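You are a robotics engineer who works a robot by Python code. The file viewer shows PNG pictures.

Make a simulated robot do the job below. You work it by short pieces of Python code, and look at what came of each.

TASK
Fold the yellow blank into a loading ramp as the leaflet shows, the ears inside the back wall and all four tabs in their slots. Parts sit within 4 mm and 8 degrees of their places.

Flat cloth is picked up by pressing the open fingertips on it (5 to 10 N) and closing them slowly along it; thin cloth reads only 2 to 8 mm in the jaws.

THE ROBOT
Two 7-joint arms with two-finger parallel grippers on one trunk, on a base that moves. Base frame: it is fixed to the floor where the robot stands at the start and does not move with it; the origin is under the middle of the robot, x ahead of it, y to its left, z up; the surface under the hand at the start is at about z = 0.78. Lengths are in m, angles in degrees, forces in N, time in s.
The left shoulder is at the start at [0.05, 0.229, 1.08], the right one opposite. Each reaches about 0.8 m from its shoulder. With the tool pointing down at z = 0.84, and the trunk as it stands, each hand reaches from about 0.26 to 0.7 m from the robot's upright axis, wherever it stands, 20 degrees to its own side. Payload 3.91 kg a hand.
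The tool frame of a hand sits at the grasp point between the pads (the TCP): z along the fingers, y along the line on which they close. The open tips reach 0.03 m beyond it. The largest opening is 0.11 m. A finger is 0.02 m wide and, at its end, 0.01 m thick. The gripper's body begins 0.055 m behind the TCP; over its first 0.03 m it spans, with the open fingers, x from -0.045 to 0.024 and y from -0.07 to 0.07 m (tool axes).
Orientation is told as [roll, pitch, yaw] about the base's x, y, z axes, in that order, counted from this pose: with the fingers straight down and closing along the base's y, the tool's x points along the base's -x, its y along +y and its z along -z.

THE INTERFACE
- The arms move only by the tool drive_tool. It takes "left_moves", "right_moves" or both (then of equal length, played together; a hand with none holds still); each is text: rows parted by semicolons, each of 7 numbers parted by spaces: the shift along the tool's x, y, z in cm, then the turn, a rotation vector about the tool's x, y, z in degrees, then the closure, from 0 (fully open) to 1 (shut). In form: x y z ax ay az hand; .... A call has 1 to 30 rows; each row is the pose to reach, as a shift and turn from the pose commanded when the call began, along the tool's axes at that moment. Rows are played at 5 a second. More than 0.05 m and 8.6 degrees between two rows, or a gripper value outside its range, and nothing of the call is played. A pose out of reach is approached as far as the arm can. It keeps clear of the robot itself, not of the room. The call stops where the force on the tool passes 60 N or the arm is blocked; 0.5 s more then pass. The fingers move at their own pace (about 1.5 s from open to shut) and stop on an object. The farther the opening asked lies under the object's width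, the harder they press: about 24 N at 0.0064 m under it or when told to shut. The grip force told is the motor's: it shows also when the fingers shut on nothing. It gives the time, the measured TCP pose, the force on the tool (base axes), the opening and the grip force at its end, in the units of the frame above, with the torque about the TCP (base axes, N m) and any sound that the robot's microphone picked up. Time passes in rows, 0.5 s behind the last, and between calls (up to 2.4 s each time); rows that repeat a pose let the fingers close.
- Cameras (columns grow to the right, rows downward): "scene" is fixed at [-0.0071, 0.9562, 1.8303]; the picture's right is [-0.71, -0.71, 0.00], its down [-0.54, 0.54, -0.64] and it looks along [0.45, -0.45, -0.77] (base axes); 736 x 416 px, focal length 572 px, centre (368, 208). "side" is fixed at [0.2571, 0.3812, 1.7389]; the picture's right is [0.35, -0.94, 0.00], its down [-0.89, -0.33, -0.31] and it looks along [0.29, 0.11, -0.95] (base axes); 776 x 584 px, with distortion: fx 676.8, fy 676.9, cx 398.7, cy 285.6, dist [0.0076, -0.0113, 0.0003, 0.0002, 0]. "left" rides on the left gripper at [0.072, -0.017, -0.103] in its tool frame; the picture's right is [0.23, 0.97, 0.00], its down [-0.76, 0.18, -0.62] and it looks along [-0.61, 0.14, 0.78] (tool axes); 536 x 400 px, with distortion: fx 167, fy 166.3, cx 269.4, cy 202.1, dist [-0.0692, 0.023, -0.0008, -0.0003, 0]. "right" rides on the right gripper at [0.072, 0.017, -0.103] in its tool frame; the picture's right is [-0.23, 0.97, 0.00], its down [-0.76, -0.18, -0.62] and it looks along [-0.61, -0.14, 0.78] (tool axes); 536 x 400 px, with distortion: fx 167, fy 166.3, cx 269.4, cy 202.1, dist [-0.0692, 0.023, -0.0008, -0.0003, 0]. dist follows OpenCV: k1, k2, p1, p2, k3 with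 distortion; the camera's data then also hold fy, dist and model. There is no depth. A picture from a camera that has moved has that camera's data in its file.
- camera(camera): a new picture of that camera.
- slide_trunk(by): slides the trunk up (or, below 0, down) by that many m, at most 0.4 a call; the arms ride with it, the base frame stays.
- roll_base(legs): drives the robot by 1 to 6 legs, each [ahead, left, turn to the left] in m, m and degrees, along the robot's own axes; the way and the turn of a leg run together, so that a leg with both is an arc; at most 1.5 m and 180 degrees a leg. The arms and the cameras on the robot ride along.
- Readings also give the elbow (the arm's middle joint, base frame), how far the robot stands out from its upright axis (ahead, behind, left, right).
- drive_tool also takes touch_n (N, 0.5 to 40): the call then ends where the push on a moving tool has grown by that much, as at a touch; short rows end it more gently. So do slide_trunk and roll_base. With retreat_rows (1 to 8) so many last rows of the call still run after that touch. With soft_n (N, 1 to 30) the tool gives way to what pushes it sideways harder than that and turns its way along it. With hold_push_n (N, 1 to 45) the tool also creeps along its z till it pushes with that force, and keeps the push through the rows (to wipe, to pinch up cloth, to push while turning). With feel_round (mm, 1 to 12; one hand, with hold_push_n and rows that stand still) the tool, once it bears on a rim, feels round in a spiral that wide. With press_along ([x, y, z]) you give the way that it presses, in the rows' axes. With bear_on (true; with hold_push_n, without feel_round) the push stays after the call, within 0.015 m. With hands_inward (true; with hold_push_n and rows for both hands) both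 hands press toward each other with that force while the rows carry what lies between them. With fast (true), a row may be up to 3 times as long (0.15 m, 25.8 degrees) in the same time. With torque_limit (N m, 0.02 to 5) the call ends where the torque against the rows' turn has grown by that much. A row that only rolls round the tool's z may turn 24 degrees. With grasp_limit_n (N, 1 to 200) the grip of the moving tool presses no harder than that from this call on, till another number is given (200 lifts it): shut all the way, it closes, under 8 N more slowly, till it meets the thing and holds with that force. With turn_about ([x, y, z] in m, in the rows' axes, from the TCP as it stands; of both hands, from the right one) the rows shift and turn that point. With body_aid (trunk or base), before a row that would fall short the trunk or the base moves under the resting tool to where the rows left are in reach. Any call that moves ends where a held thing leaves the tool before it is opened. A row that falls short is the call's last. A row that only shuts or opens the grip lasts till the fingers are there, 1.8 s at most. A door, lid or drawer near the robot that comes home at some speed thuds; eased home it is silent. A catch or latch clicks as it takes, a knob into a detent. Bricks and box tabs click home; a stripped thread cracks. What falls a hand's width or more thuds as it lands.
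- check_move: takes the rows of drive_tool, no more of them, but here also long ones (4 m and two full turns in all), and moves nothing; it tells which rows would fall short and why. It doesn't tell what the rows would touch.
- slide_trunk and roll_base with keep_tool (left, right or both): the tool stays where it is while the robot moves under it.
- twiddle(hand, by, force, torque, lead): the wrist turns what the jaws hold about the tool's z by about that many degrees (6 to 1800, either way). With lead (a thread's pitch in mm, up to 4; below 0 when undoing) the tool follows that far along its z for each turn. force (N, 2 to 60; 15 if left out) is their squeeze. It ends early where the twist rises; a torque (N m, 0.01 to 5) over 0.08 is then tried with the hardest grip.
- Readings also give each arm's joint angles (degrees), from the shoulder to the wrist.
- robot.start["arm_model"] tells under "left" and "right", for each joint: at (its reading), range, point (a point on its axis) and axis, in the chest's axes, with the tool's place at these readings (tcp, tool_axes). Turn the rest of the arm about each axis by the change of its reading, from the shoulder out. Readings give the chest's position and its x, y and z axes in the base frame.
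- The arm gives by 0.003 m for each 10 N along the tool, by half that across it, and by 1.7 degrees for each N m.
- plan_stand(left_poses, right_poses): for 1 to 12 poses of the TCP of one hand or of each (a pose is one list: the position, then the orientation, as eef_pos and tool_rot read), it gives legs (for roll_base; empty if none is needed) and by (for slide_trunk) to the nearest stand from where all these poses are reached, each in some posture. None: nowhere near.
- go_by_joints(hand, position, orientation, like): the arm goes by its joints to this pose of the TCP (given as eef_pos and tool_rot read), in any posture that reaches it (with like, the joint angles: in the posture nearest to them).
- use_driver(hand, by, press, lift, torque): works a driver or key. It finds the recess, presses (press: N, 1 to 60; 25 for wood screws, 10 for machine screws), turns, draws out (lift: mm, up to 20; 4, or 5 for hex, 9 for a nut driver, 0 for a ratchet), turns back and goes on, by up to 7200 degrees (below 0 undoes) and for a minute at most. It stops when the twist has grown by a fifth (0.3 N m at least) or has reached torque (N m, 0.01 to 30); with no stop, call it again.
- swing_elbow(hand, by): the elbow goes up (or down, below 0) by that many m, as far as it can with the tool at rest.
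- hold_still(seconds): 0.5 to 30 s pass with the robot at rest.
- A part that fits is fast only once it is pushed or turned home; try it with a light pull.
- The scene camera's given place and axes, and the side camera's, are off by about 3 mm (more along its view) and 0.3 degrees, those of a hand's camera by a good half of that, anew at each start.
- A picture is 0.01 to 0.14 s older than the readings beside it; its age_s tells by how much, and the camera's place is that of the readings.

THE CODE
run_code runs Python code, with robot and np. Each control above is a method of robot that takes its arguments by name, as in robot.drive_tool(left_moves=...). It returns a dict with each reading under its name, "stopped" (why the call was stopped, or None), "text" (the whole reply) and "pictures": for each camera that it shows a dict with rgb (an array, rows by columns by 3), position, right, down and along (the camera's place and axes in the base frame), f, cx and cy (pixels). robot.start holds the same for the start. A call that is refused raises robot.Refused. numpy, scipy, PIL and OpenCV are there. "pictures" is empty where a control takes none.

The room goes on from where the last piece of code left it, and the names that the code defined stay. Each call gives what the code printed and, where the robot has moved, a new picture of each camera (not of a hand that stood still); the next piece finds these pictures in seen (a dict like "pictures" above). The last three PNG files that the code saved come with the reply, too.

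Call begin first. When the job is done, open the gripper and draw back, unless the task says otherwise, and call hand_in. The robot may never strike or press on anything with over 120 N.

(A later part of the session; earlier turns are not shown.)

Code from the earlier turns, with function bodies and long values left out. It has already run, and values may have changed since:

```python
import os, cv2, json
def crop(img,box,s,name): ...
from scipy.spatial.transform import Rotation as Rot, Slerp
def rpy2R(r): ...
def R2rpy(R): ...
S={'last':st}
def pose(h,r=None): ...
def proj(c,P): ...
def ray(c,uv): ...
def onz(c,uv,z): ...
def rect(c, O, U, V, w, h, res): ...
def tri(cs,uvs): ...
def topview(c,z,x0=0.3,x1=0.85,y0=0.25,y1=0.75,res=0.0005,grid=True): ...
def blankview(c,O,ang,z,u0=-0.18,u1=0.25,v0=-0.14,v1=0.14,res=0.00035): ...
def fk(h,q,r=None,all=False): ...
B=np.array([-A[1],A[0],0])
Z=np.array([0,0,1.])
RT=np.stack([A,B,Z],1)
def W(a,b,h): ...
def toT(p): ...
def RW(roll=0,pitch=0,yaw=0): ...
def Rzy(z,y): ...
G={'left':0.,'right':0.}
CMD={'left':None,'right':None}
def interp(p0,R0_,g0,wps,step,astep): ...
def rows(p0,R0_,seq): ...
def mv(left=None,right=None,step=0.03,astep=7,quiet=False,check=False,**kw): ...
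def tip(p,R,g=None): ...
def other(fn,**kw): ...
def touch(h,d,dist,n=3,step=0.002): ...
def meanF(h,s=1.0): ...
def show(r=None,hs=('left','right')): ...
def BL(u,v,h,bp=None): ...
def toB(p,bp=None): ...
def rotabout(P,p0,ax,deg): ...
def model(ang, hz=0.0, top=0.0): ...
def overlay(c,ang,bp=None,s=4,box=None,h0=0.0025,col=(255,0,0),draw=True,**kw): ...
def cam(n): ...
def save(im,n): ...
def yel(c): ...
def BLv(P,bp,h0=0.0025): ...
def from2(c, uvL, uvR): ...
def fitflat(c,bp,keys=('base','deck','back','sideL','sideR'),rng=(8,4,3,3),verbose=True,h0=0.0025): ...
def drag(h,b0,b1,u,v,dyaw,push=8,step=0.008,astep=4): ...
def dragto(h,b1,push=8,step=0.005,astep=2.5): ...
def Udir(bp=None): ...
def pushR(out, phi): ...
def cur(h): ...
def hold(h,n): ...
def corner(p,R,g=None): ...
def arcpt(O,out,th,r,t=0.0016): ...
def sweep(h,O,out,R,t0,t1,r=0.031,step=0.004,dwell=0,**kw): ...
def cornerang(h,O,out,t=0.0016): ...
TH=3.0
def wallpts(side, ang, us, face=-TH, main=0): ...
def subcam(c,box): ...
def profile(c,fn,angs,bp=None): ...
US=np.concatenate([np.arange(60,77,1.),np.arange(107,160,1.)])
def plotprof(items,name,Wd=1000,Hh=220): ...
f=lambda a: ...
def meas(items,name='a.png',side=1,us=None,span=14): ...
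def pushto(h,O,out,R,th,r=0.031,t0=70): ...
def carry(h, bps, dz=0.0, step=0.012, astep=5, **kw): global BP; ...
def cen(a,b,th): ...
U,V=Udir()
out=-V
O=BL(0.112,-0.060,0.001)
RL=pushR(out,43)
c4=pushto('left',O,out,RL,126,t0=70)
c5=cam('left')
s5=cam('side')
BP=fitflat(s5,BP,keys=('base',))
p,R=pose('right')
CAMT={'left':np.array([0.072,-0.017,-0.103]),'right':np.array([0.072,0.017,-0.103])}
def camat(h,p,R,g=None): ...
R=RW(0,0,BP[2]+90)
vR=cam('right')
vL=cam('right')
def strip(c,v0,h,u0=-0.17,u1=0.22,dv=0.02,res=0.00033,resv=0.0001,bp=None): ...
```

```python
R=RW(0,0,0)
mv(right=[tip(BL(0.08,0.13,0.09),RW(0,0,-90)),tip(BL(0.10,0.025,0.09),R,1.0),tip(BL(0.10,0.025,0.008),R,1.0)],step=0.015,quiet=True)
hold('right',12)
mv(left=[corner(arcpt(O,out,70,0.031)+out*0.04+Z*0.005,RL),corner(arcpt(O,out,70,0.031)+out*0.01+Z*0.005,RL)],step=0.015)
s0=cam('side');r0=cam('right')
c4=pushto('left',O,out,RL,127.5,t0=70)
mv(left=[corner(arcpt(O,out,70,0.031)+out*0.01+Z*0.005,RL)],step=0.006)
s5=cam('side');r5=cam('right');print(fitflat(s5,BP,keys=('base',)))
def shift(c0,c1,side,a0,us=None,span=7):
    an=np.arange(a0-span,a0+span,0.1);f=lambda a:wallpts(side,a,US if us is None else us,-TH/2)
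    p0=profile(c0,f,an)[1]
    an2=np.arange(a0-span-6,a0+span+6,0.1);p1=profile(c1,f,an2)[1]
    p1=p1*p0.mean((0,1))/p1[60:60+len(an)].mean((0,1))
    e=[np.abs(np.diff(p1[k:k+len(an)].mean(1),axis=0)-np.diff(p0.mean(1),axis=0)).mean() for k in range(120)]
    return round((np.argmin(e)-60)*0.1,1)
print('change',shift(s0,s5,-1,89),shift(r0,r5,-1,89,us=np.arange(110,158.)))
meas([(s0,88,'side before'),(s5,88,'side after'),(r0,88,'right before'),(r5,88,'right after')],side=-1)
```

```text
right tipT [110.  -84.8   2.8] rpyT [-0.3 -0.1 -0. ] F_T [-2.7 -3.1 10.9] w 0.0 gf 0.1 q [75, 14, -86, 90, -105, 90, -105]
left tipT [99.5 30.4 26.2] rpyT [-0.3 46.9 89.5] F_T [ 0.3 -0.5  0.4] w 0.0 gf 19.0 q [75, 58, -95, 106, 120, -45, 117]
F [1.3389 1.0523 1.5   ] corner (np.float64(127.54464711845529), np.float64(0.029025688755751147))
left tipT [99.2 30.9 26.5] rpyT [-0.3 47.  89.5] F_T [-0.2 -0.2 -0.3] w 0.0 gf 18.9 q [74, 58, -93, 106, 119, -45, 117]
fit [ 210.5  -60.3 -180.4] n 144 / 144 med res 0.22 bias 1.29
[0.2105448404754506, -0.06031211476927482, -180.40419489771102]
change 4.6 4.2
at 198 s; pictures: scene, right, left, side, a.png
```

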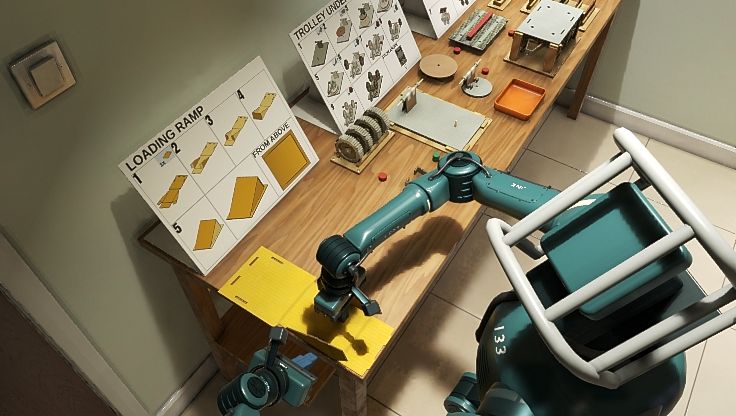

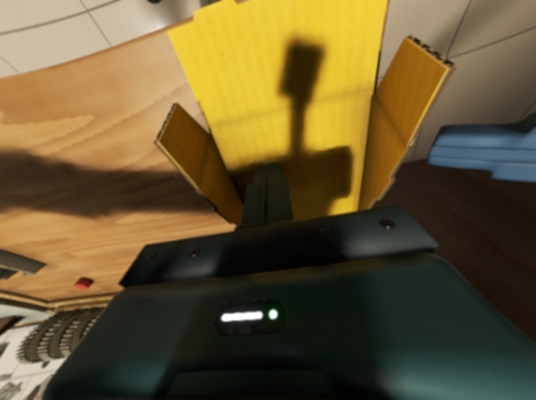

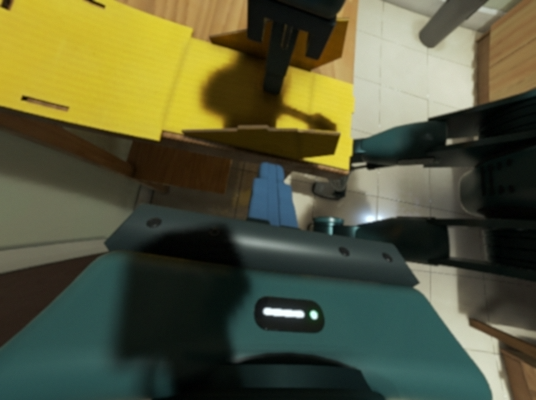

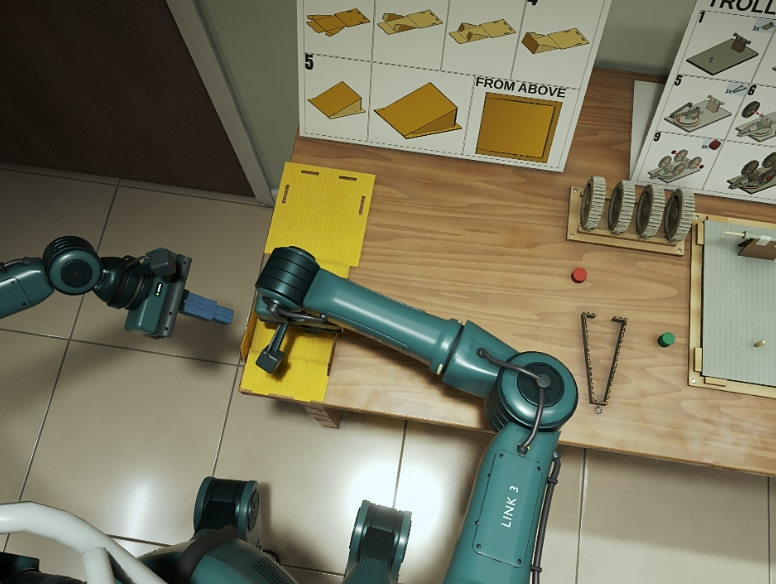

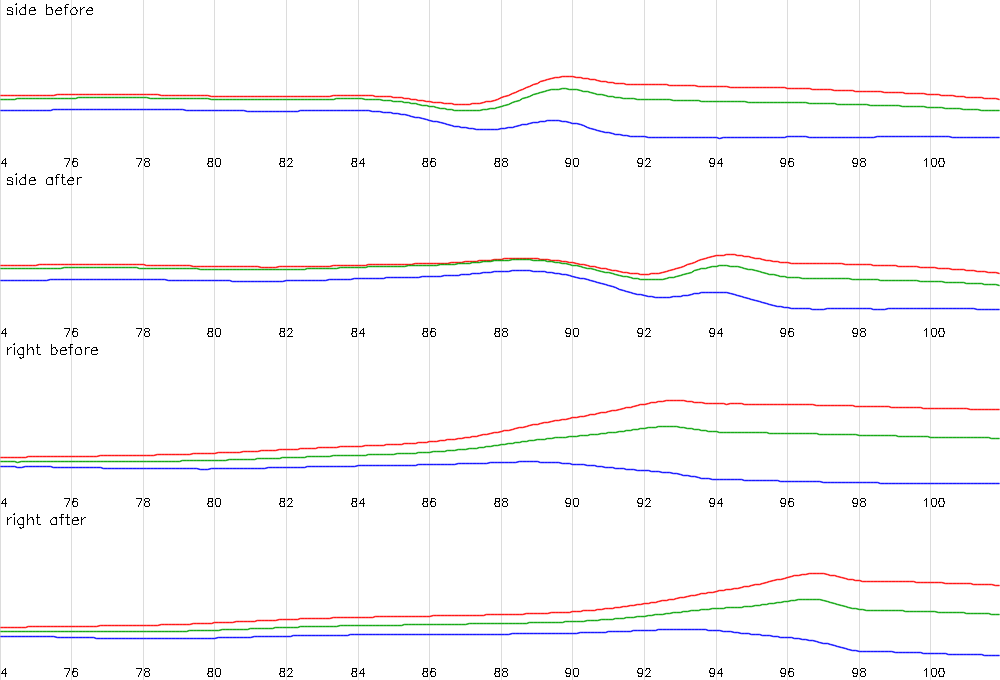

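```python
sref=s5   # side picture: R at about 92.7, L at about 86.3
p,R=pose('right');CMD['right']=None
mv(right=[(p+0.025*Z,R)],step=0.008,quiet=True)
RH=RT@Rot.from_euler('x',25,degrees=True).as_matrix()@rpy2R([0,0,35])
print(RT.T@RH)
w=[tip(BL(0.07,0.01,0.09),RW()),tip(BL(-0.045,0.01,0.07),RH),tip(BL(-0.045,0.01,0.015),RH)]
mv(right=w,check=True)
def pinchpose(side,th,u=0.115,r=0.017,g=None):
    U,V=Udir();out=V*side;t=np.radians(th);d=out*np.cos(t)+Z*np.sin(t)
    z=-d;x=U;R=np.stack([x,np.cross(z,x),z],1)
    return tip(BL(u,0.060*side,0.001)+d*r,R,g)
wl=[tip(BL(0.115,-0.12,0.09),RL),pinchpose(-1,92,r=0.075,g=0.75),pinchpose(-1,92),pinchpose(-1,55),pinchpose(-1,90),pinchpose(-1,90,r=0.08),pinchpose(1,90,r=0.08),pinchpose(1,90),pinchpose(1,125)]
mv(left=wl,check=True)
```

```text
[[-0.8192 -0.5736 -0.    ]
 [-0.5198  0.7424  0.4226]
 [-0.2424  0.3462 -0.9063]]
right hand would fall short: row 11, 12 (row 11: joint 7 at its end (1 is at the shoulder); short by 0.028 m and 0.0 degrees; another posture of the arm reaches the last pose; with body_aid the robot looks for a place from which the rows are in reach)
left hand would fall short: row 9, 10, 17, 18, 19, 20, 21, 22, 23 (row 9: the arm would meet the other arm; short by 0.008 m and 10.0 degrees; the last pose is in reach with the trunk moved by 0.1 m; with body_aid the robot looks for a place from which the rows are in reach)
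at 199 s; pictures: scene, right, side
```

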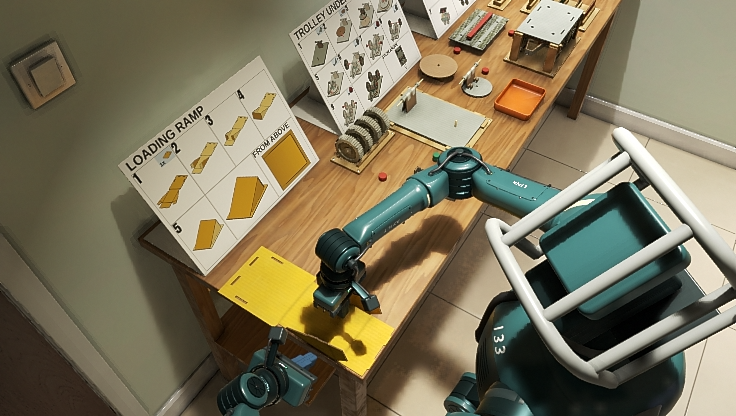

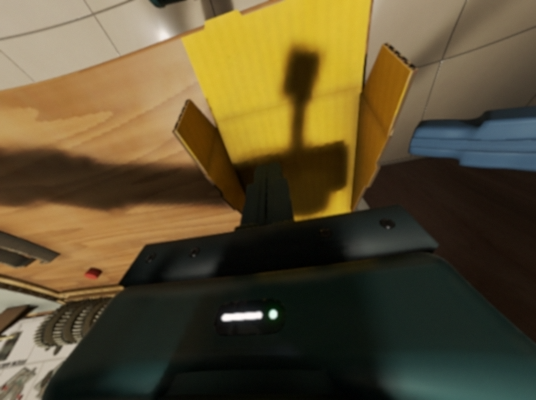

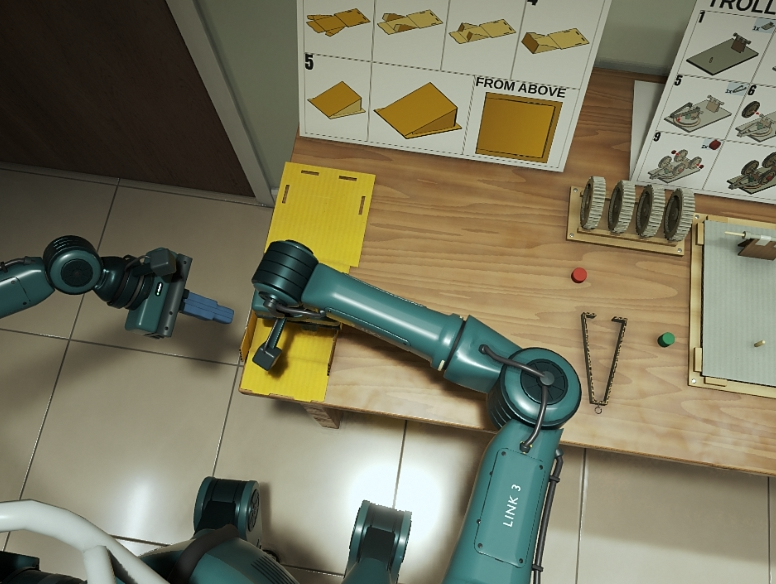

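```python
RH=RT@Rot.from_euler('x',28,degrees=True).as_matrix()@rpy2R([0,0,0])
w=[tip(BL(0.07,0.01,0.09),RW()),tip(BL(-0.07,0.01,0.07),RH),tip(BL(-0.07,0.01,0.014),RH)]
mv(right=w,check=True)
mv(right=w,step=0.02)
hold('right',12)
mv(left=wl,check=True)
```

```text
every row is in reach
right tipT [280.9 -71.4  14.8] rpyT [28.3  0.   0.1] F_T [ 0.7 -0.1  0. ] w 0.0 gf 0.1 q [73, 6, -70, 42, -90, 74, -151]
right tipT [281.6 -64.5   6.2] rpyT [28.3 -0.2 -0. ] F_T [-2.1 -4.5 11.1] w 0.0 gf 0.1 q [73, 4, -70, 39, -90, 73, -152]
every row is in reach
at 204 s; pictures: scene, right, side
```

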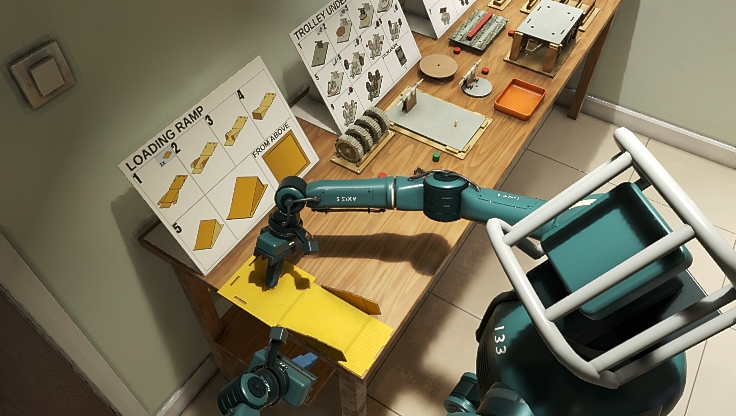

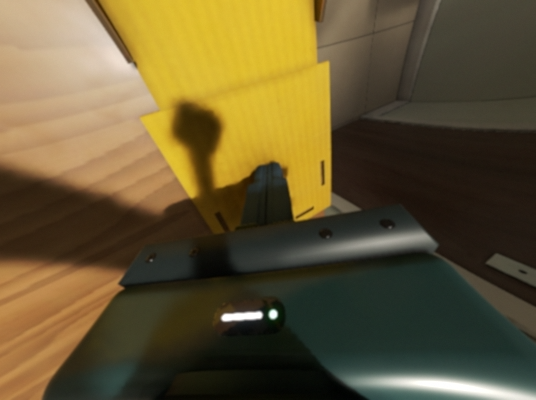

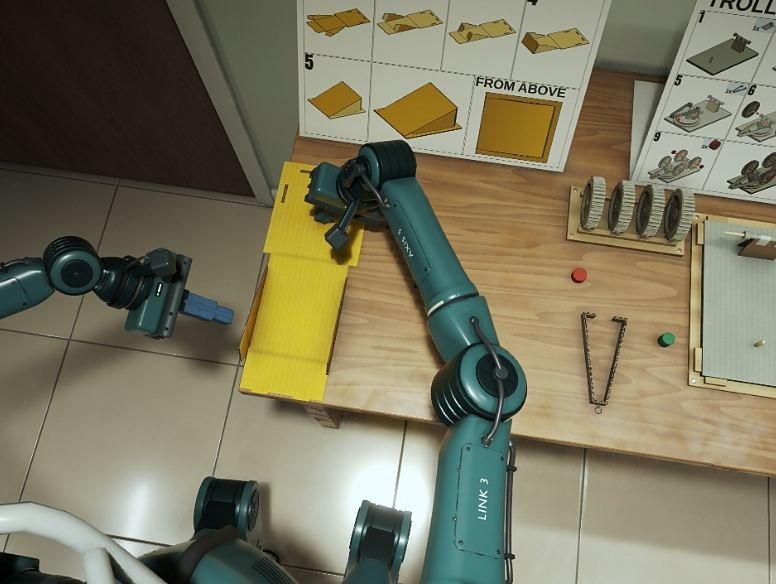

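```python
s0=seen['side'];BP=fitflat(s0,BP,keys=('base','back','deck'))
mv(left=[tip(BL(0.115,-0.12,0.09),RL),pinchpose(-1,92,r=0.075,g=0.8),pinchpose(-1,92,r=0.075),pinchpose(-1,92,r=0.075)],step=0.02)
mv(left=[pinchpose(-1,92.5)]*3,step=0.008)
save(overlay(cam('left'),[86.3,92.7,0,0,0,0],box=(130,0,430,240),s=3,hz=-1.5,top=-1.5),'a.png')
def handang(h,side):
    U,V=Udir();p,R=pose(h);d=-R[:,2];t=p+0.03*R[:,2]-BL(0.115,0.06*side,0.001)
    return np.degrees(np.arctan2(d[2],d@V*side)),round(1000*(t@d),1),round(1000*(t@R[:,1]),1)
print(handang('left',-1))
```

```text
fit [ 210.8  -58.8 -180.4] n 132 / 191 med res 0.28 bias 1.15
left tipT [97.9 -0.7 74.9] rpyT [ 2.  -0.1 -0.4] F_T [ 0.5 -0.6  0.5] w 0.0221 gf 0.1 q [96, 28, -99, 105, 93, -85, 76]
left tipT [96.4  1.5 17.6] rpyT [ 2.3 -0.1 -0.4] F_T [-0.1  0.1  0.8] w 0.0221 gf 0.1 q [90, 28, -103, 103, 86, -79, 76]
(np.float64(92.30004699311911), np.float64(16.6), np.float64(0.1))
at 210 s; pictures: scene, left, side, a.png
```

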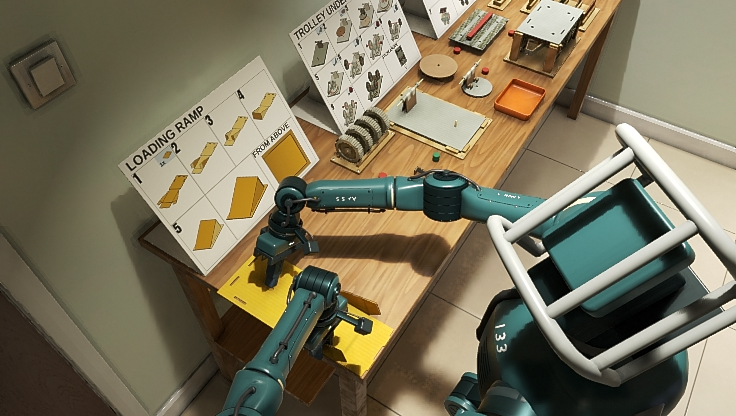

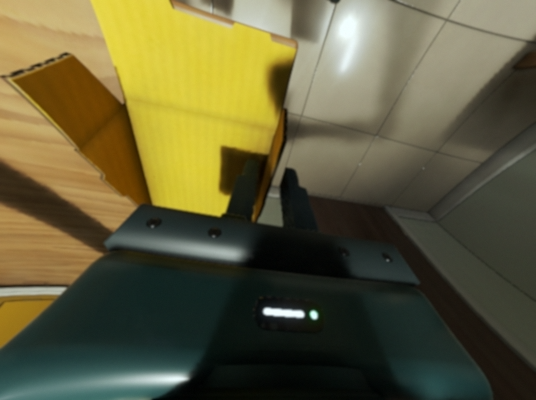

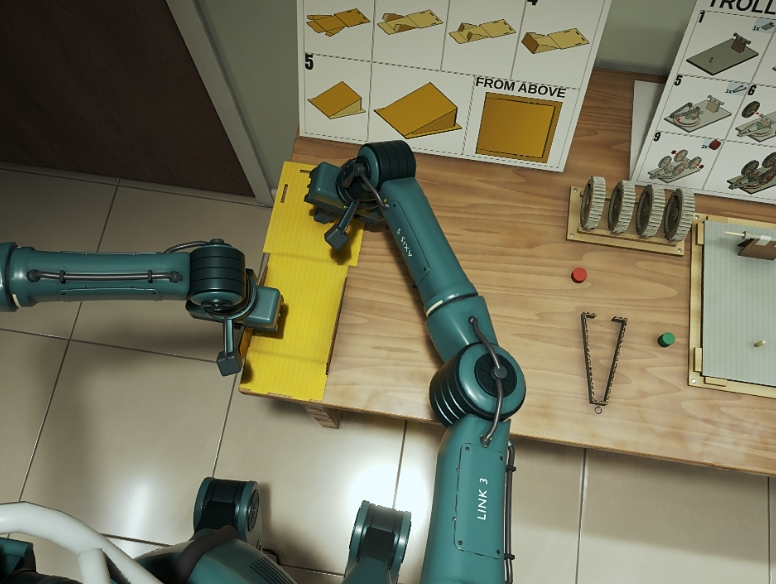

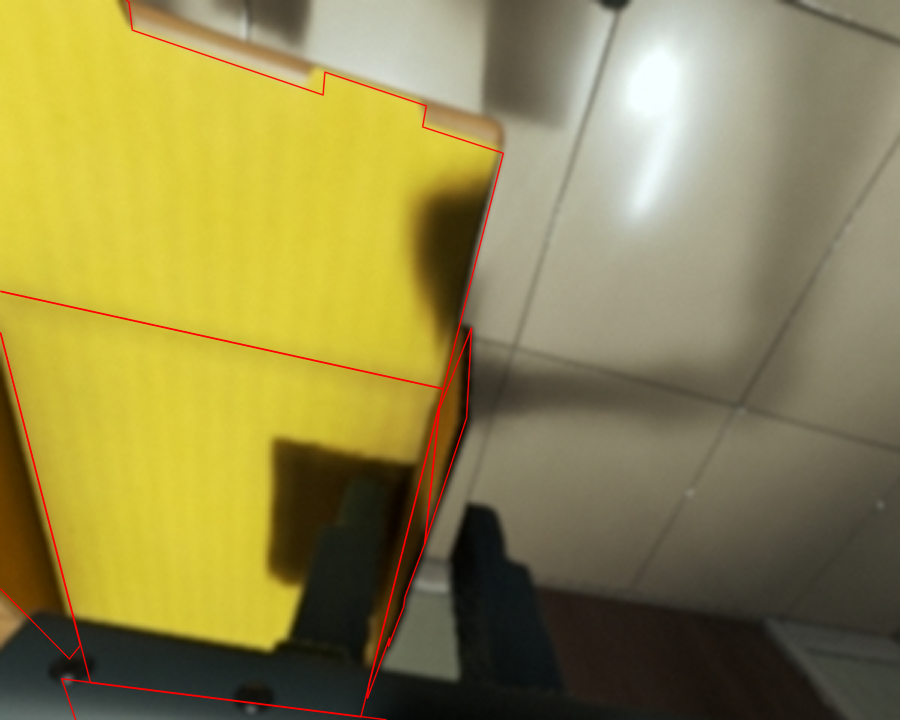

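```python
def pinchbend(h,side,th0,th1,thb):
    c0=cam(h)
    mv(**{h:[pinchpose(side,th0,g=1.0)]*2},grasp_limit_n=18,quiet=True);print('grip',S['last'][h+'_width'],meanF(h,0.5),handang(h,side))
    n=int(np.ceil(abs(th1-th0)/3))
    mv(**{h:[pinchpose(side,t) for t in np.linspace(th0,th1,n+1)[1:]]+[pinchpose(side,th1)]*2},quiet=True)
    print('bent',S['last'][h+'_width'],meanF(h,0.5),np.array(S['last'][h+'_wrist_torque'])@RT,handang(h,side));cb=cam('scene')
    mv(**{h:[pinchpose(side,t) for t in np.linspace(th1,thb,n+1)[1:]]},quiet=True)
    mv(**{h:[pinchpose(side,thb,g=0.8)]*2+[pinchpose(side,th0)]*2},quiet=True)
    return c0,cam(h),cb
def look(h,side):
    mv(**{h:[pinchpose(side,90,r=0.075),(pinchpose(side,90,r=0.085)[0]*[0,0,1]+BL(0.115,-0.19,0)*[1,1,0],pinchpose(side,90)[1])]},step=0.02,quiet=True)
    return cam('side')
c0,c1,cb=pinchbend('left',-1,92.5,64,91)
s1=look('left',-1);BP=fitflat(s1,BP,keys=('base','back','deck'))
meas([(s1,90,'side after')],side=-1)
save(np.hstack([c0['rgb'][60:230,220:330],c1['rgb'][60:230,220:330]]).repeat(4,0).repeat(4,1),'b.png')
```

```text
grip 0.0026 [ 3.3306 -0.6837 -0.3   ] (np.float64(92.20022823303148), np.float64(16.3), np.float64(0.1))
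bent 0.0026 [ 2.1927 -0.7564  1.7   ] [-0.0394 -0.0429  0.02  ] (np.float64(63.9993194109816), np.float64(16.4), np.float64(0.4))
fit [ 210.8  -56.6 -180.7] n 132 / 191 med res 0.32 bias 0.98
at 221 s; pictures: scene, left, side, a.png, b.png
```

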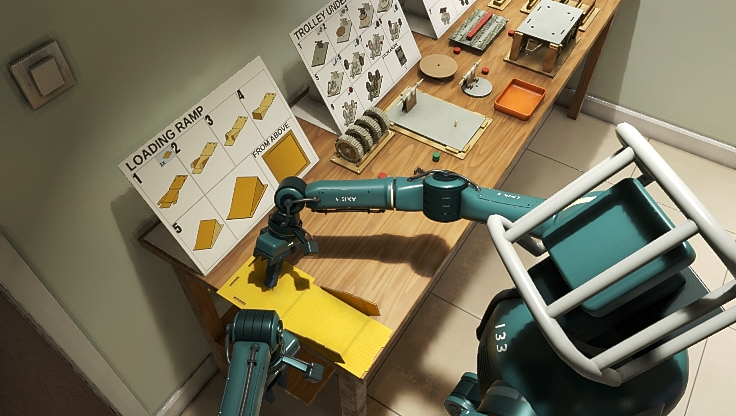

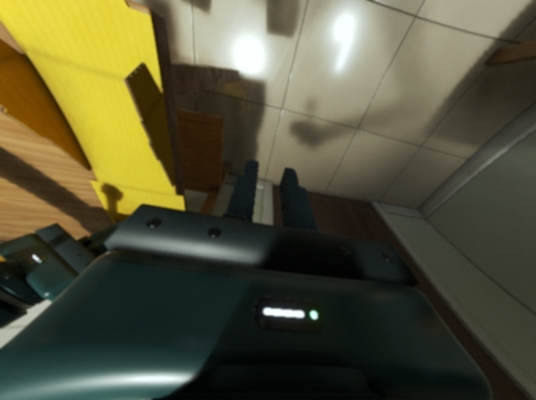

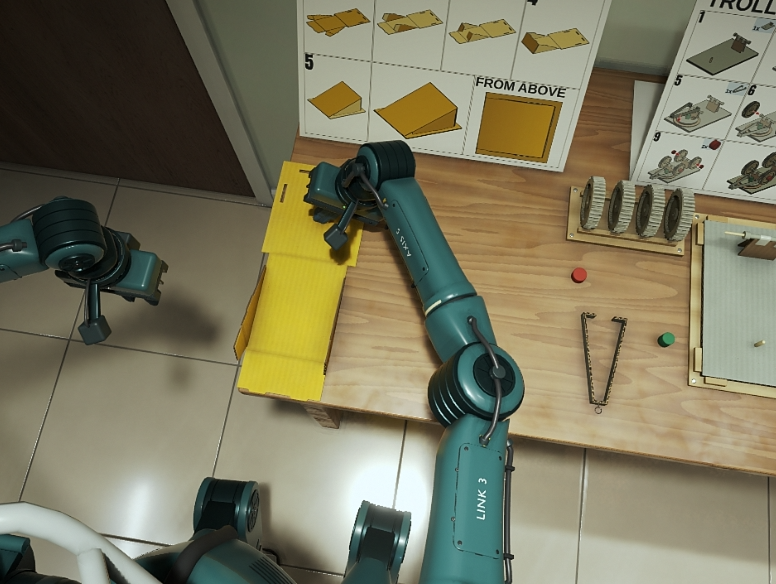

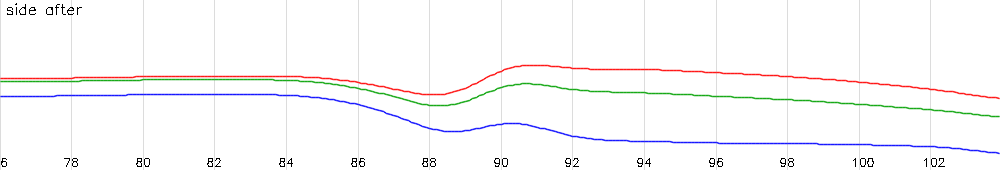

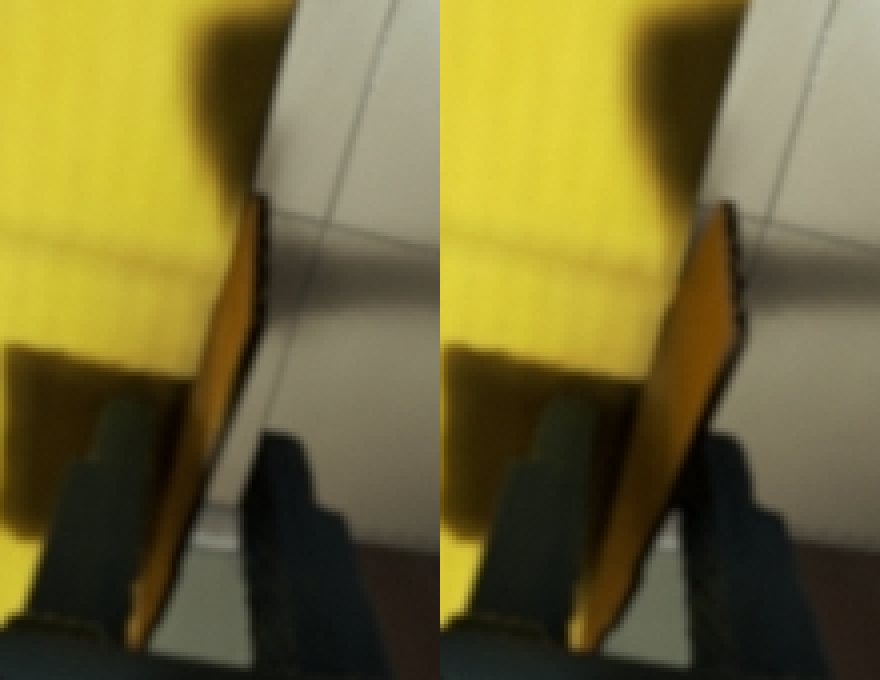

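```python
BPs=list(BP);BP=[BPs[0],BPs[1]-0.002,BPs[2]]
mv(left=[pinchpose(-1,90,r=0.085),pinchpose(1,88,r=0.085,g=0.8),pinchpose(1,87,r=0.075)],step=0.02,quiet=True)
mv(left=[pinchpose(1,87)]*3,step=0.008)
c0,c1,cb=pinchbend('left',1,87,119,89)
mv(left=[pinchpose(1,90,r=0.085)],step=0.015,quiet=True)
s2=look('left',-1);BP=fitflat(s2,BPs,keys=('base','back','deck'))
meas([(s2,90,'side after')],side=1)
BP_=BP;BP=BPs;meas([(s1,90,'side before')],'c.png',side=1);BP=BP_
save(np.hstack([c0['rgb'][60:230,220:330],c1['rgb'][60:230,220:330]]).repeat(4,0).repeat(4,1),'b.png')
```

```text
left tipT [  95.4 -119.5   15.5] rpyT [ 2.7  0.  -0.4] F_T [ 0.1 -0.4 -0.6] w 0.0216 gf 0.1 q [90, 6, -103, 87, 90, -80, 81]
grip 0.003 [-0.1232 -1.0976  0.9   ] (np.float64(87.00017568145903), np.float64(17.9), np.float64(1.7))
bent 0.0027 [-2.0318  1.54    0.1   ] [0.0965 0.0721 0.05  ] (np.float64(118.59990769289368), np.float64(19.2), np.float64(-0.6))
fit [ 211.3  -56.4 -180.5] n 132 / 191 med res 0.37 bias 0.99
at 241 s; pictures: scene, left, side, a.png, c.png, b.png
```

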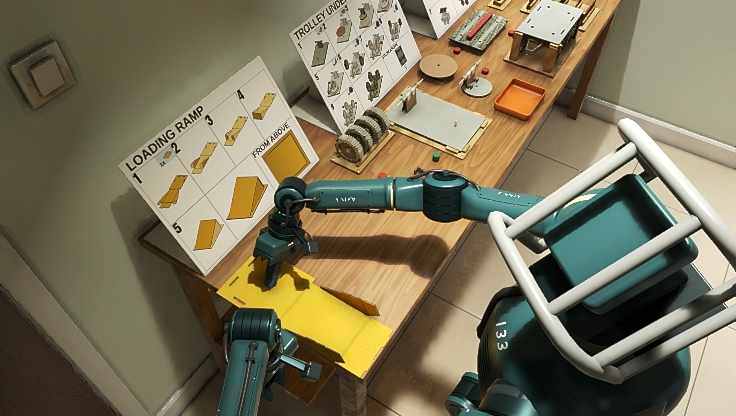

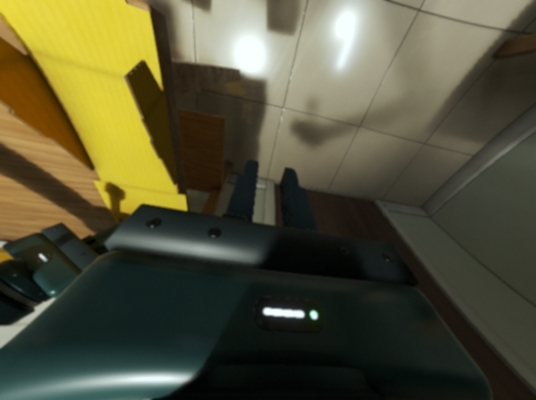

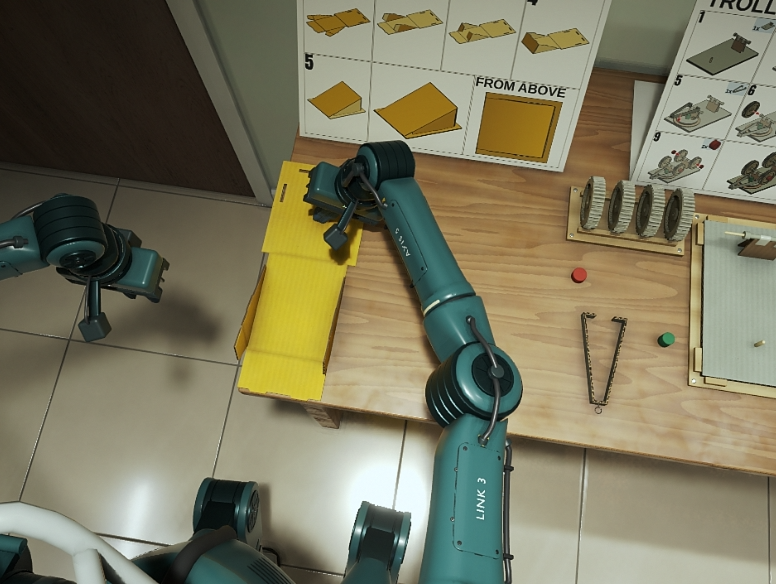

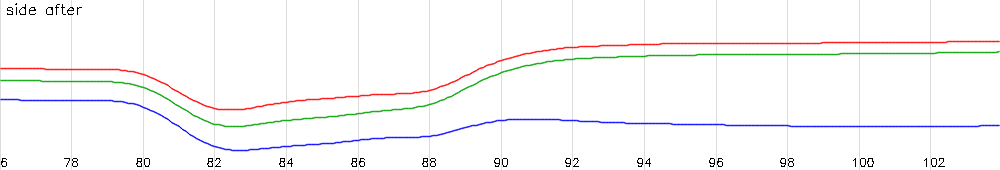

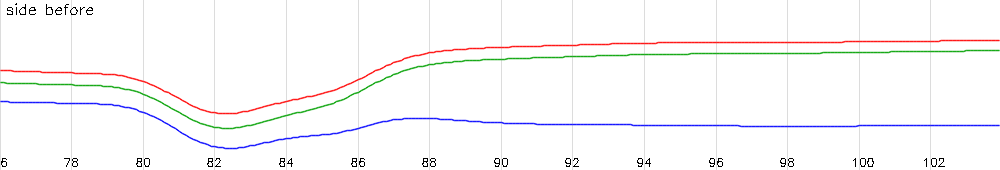

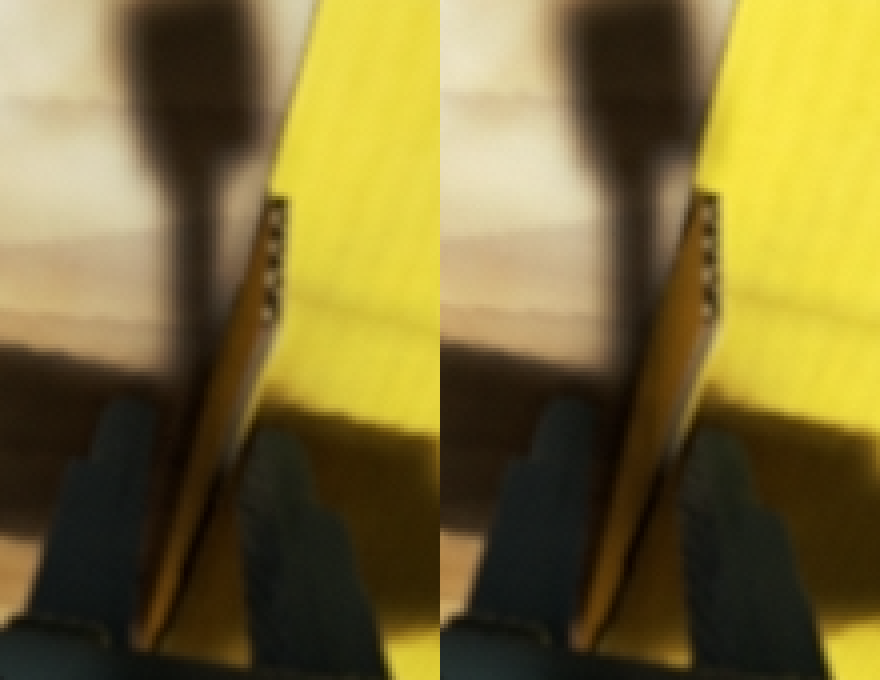

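```python
mv(left=[(pose('left')[0]+0.08*B,pose('left')[1])],quiet=True)
p,R=pose('right');CMD['right']=None
mv(right=[(p+0.025*Z,R)],step=0.008,quiet=True)
U,V=Udir()
best=min([BP[2]+90+d for d in(-13.3,13.3)],key=lambda y:abs((RW(0,0,y)@[-0.23,0.97,0])@V));RS=RW(0,0,best);print(best)
def sight(uc=0.05):
    mv(right=[camat('right',BL(uc,-0.060,0.215),RS)]+[camat('right',BL(uc,-0.060,0.150),RS)]*3,step=0.015);vR=cam('right')
    mv(right=[camat('right',BL(uc,-0.060,0.215),RS),camat('right',BL(uc,0.060,0.215),RS)]+[camat('right',BL(uc,0.060,0.150),RS)]*3,step=0.015);vL=cam('right')
    print(toB(vR['position']),toB(vL['position']))
    return vR,vL
mv(right=[tip(BL(0.0,0.02,0.10),RW())],quiet=True)
vR,vL=sight()
BP=fitflat(cam('side'),BP,keys=('base','back','deck'))
save(np.vstack([strip(vR,-0.06,0.0025,u0=-0.16,u1=0.25,dv=0.015,resv=0.00007),strip(vL,0.06,0.0025,u0=-0.16,u1=0.25,dv=0.015,resv=0.00007)]),'a.png')
```

```text
-77.15476939785255
right tipT [161.2 -71.2  16.9] rpyT [  0.   -0.2 -77.2] F_T [-0.1 -0.1  0.2] w 0.0 gf 0.0 q [75, 8, -82, 75, -106, 92, -37]
right tipT [ 159.4 -191.9   15.8] rpyT [  0.   -0.2 -77.2] F_T [ 0.6  0.5 -0.3] w 0.0 gf 0.0 q [73, 28, -80, 90, -105, 92, -43]
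[ 0.0502 -0.0601  0.1503] [0.051  0.0598 0.1482]
fit [ 211.3  -56.4 -180.5] n 187 / 191 med res 0.33 bias 1.04
at 252 s; pictures: scene, right, left, side, a.png
```

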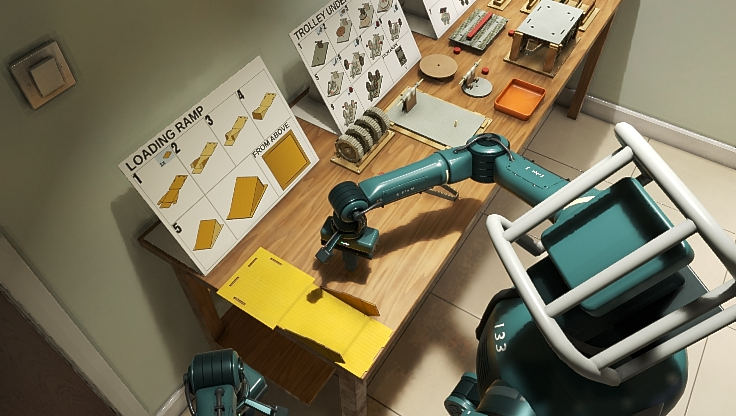

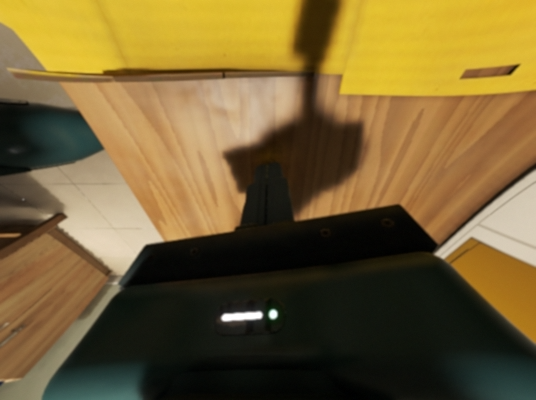

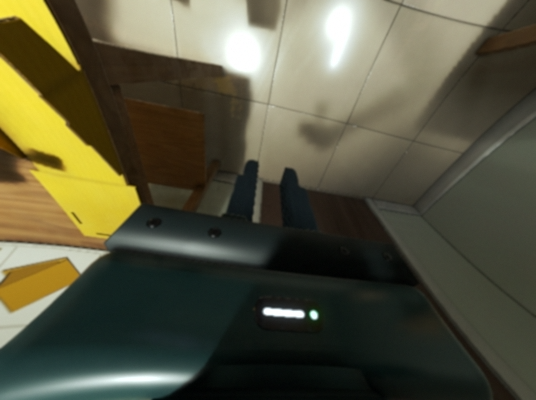

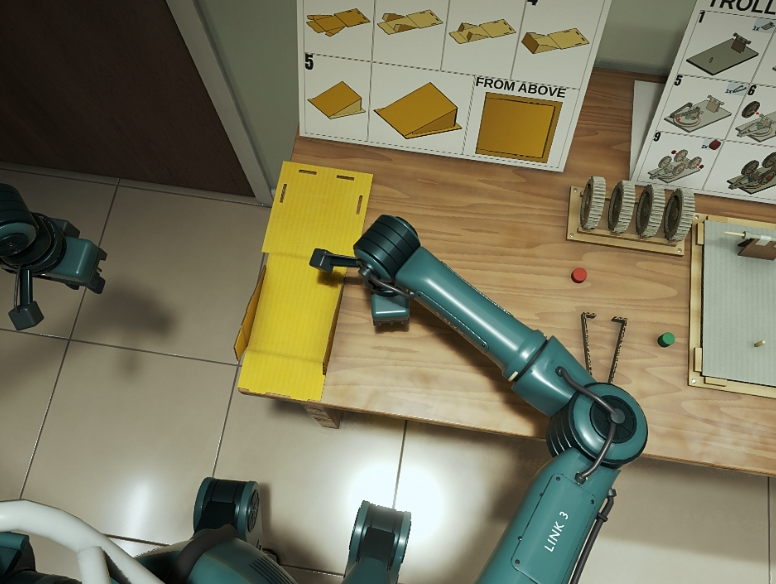

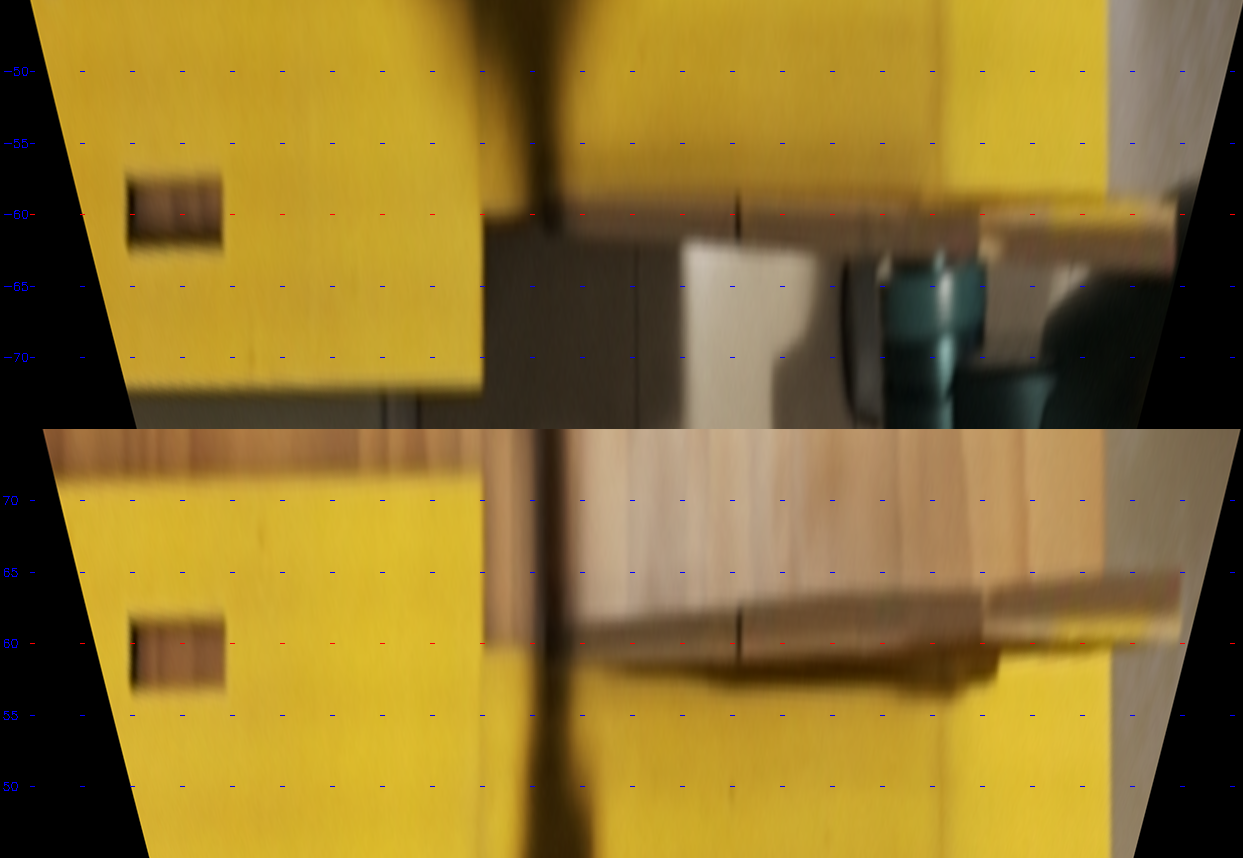

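```python
BPs=list(BP);BP=[BPs[0],BPs[1]-0.0012,BPs[2]]
RH=RT@Rot.from_euler('x',35,degrees=True).as_matrix()@rpy2R([0,0,-180])
w=[tip(BL(0.03,0.14,0.10),RW(0,0,-90)),tip(BL(-0.03,0.06,0.10),RW(0,0,-170)),tip(BL(-0.08,0.02,0.07),RH),tip(BL(-0.08,0.02,0.015),RH)]
mv(right=w,check=True)
def earpose(side,e,sx,up=0.0,g=None):
    U,V=Udir();inw=-V*side;c=-0.3644*U+0.9312*Z;e0=0.9312*U+0.3644*Z
    t=np.radians(e);ed=e0*np.cos(t)+inw*np.sin(t)
    top=BL(0.128,0.060*side,0.001+0.049);z=-c;x=ed*sx
    return tip(top+ed*0.023+c*(up-0.021),np.stack([x,np.cross(z,x),z],1),g)
mv(right=w,step=0.02);hold('right',10)
wl=[tip(BL(0.115,-0.15,0.12),RW(0,0,-90)),earpose(-1,0,-1,0.05),earpose(-1,0,-1),earpose(-1,60,-1),earpose(-1,118,-1),earpose(-1,90,-1,0.06),earpose(1,0,1,0.06),earpose(1,0,1),earpose(1,60,1),earpose(1,118,1)]
def chk(h,w):
    p,R=cur(h);print(robot.check_move(**{h+'_moves':rows(p,R,[(a,b,G[h]) for a,b,*_ in w])})['text'])
chk('left',wl)
```

```text
every row is in reach
right tipT [290.6 -76.8  16.4] rpyT [ -35.1   -0.2 -179.8] F_T [-0.2  0.6  0.4] w 0.0 gf 0.2 q [69, 5, -59, 37, -93, 75, 22]
right tipT [290.8 -70.3   7.4] rpyT [ -35.2    0.1 -179.9] F_T [-0.5 -3.6  9. ] w 0.0 gf 0.1 q [69, 3, -59, 34, -93, 74, 20]
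every row is in reach
at 259 s; pictures: scene, right, side
```

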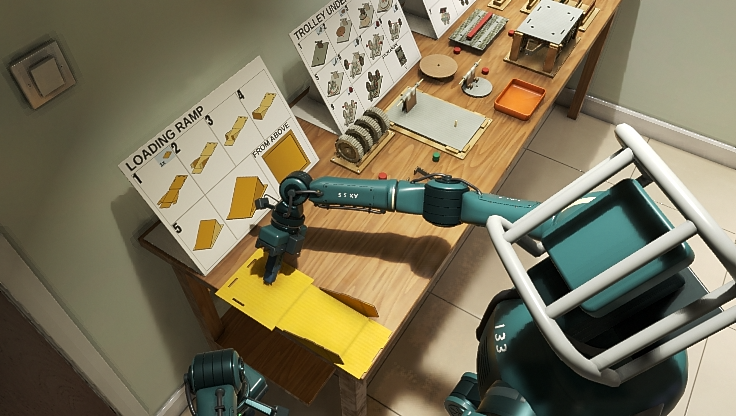

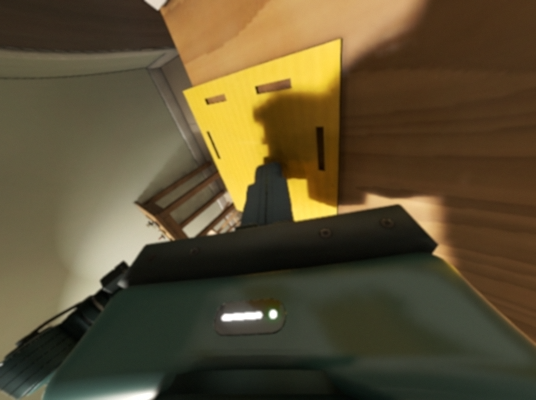

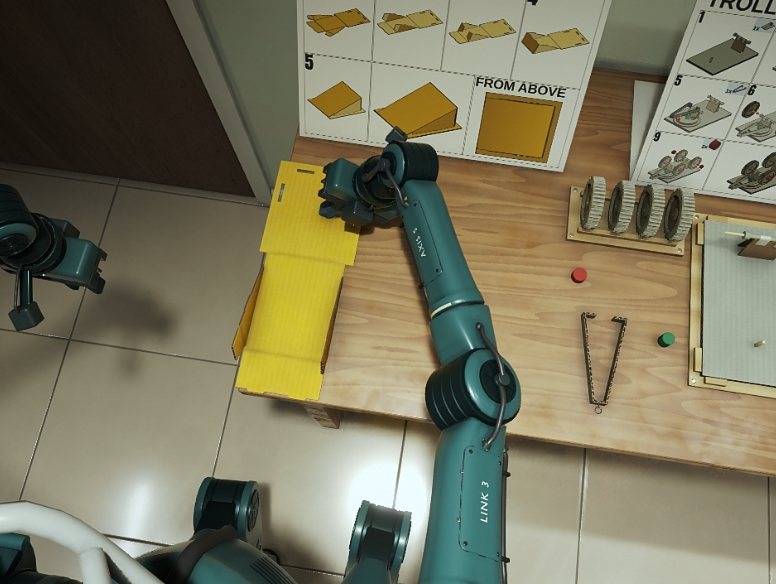

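```python
BPs=fitflat(seen['side'],BPs,keys=('base','back','deck'));BP=[BPs[0],BPs[1]-0.0012,BPs[2]]
mv(left=[tip(BL(0.115,-0.18,0.12),RW(0,0,-90)),tip(BL(0.13,-0.13,0.12),RW(0,0,-160)),earpose(-1,0,-1,0.05,0.8)],step=0.02)
mv(left=[earpose(-1,0,-1)]*3,step=0.008)
save(overlay(cam('left'),[89,89.3,0,0,0,0],box=(130,0,430,240),s=3,hz=-1.5,top=-1.5),'a.png')
```

```text
fit [ 211.2  -53.  -180.5] n 135 / 191 med res 0.27 bias 1.11
left tipT [74.5  8.7 85.4] rpyT [  0.1 -21.8 179.5] F_T [ 0.2 -0.1 -0.3] w 0.0215 gf 0.1 q [90, 27, -94, 91, 109, -96, -116]
left tipT [55.7  6.6 39.1] rpyT [ -0.2 -21.2 179.8] F_T [ 0.7 -0.6  0.2] w 0.0215 gf 0.1 q [86, 28, -97, 95, 105, -90, -114]
at 268 s; pictures: scene, left, side, a.png
```

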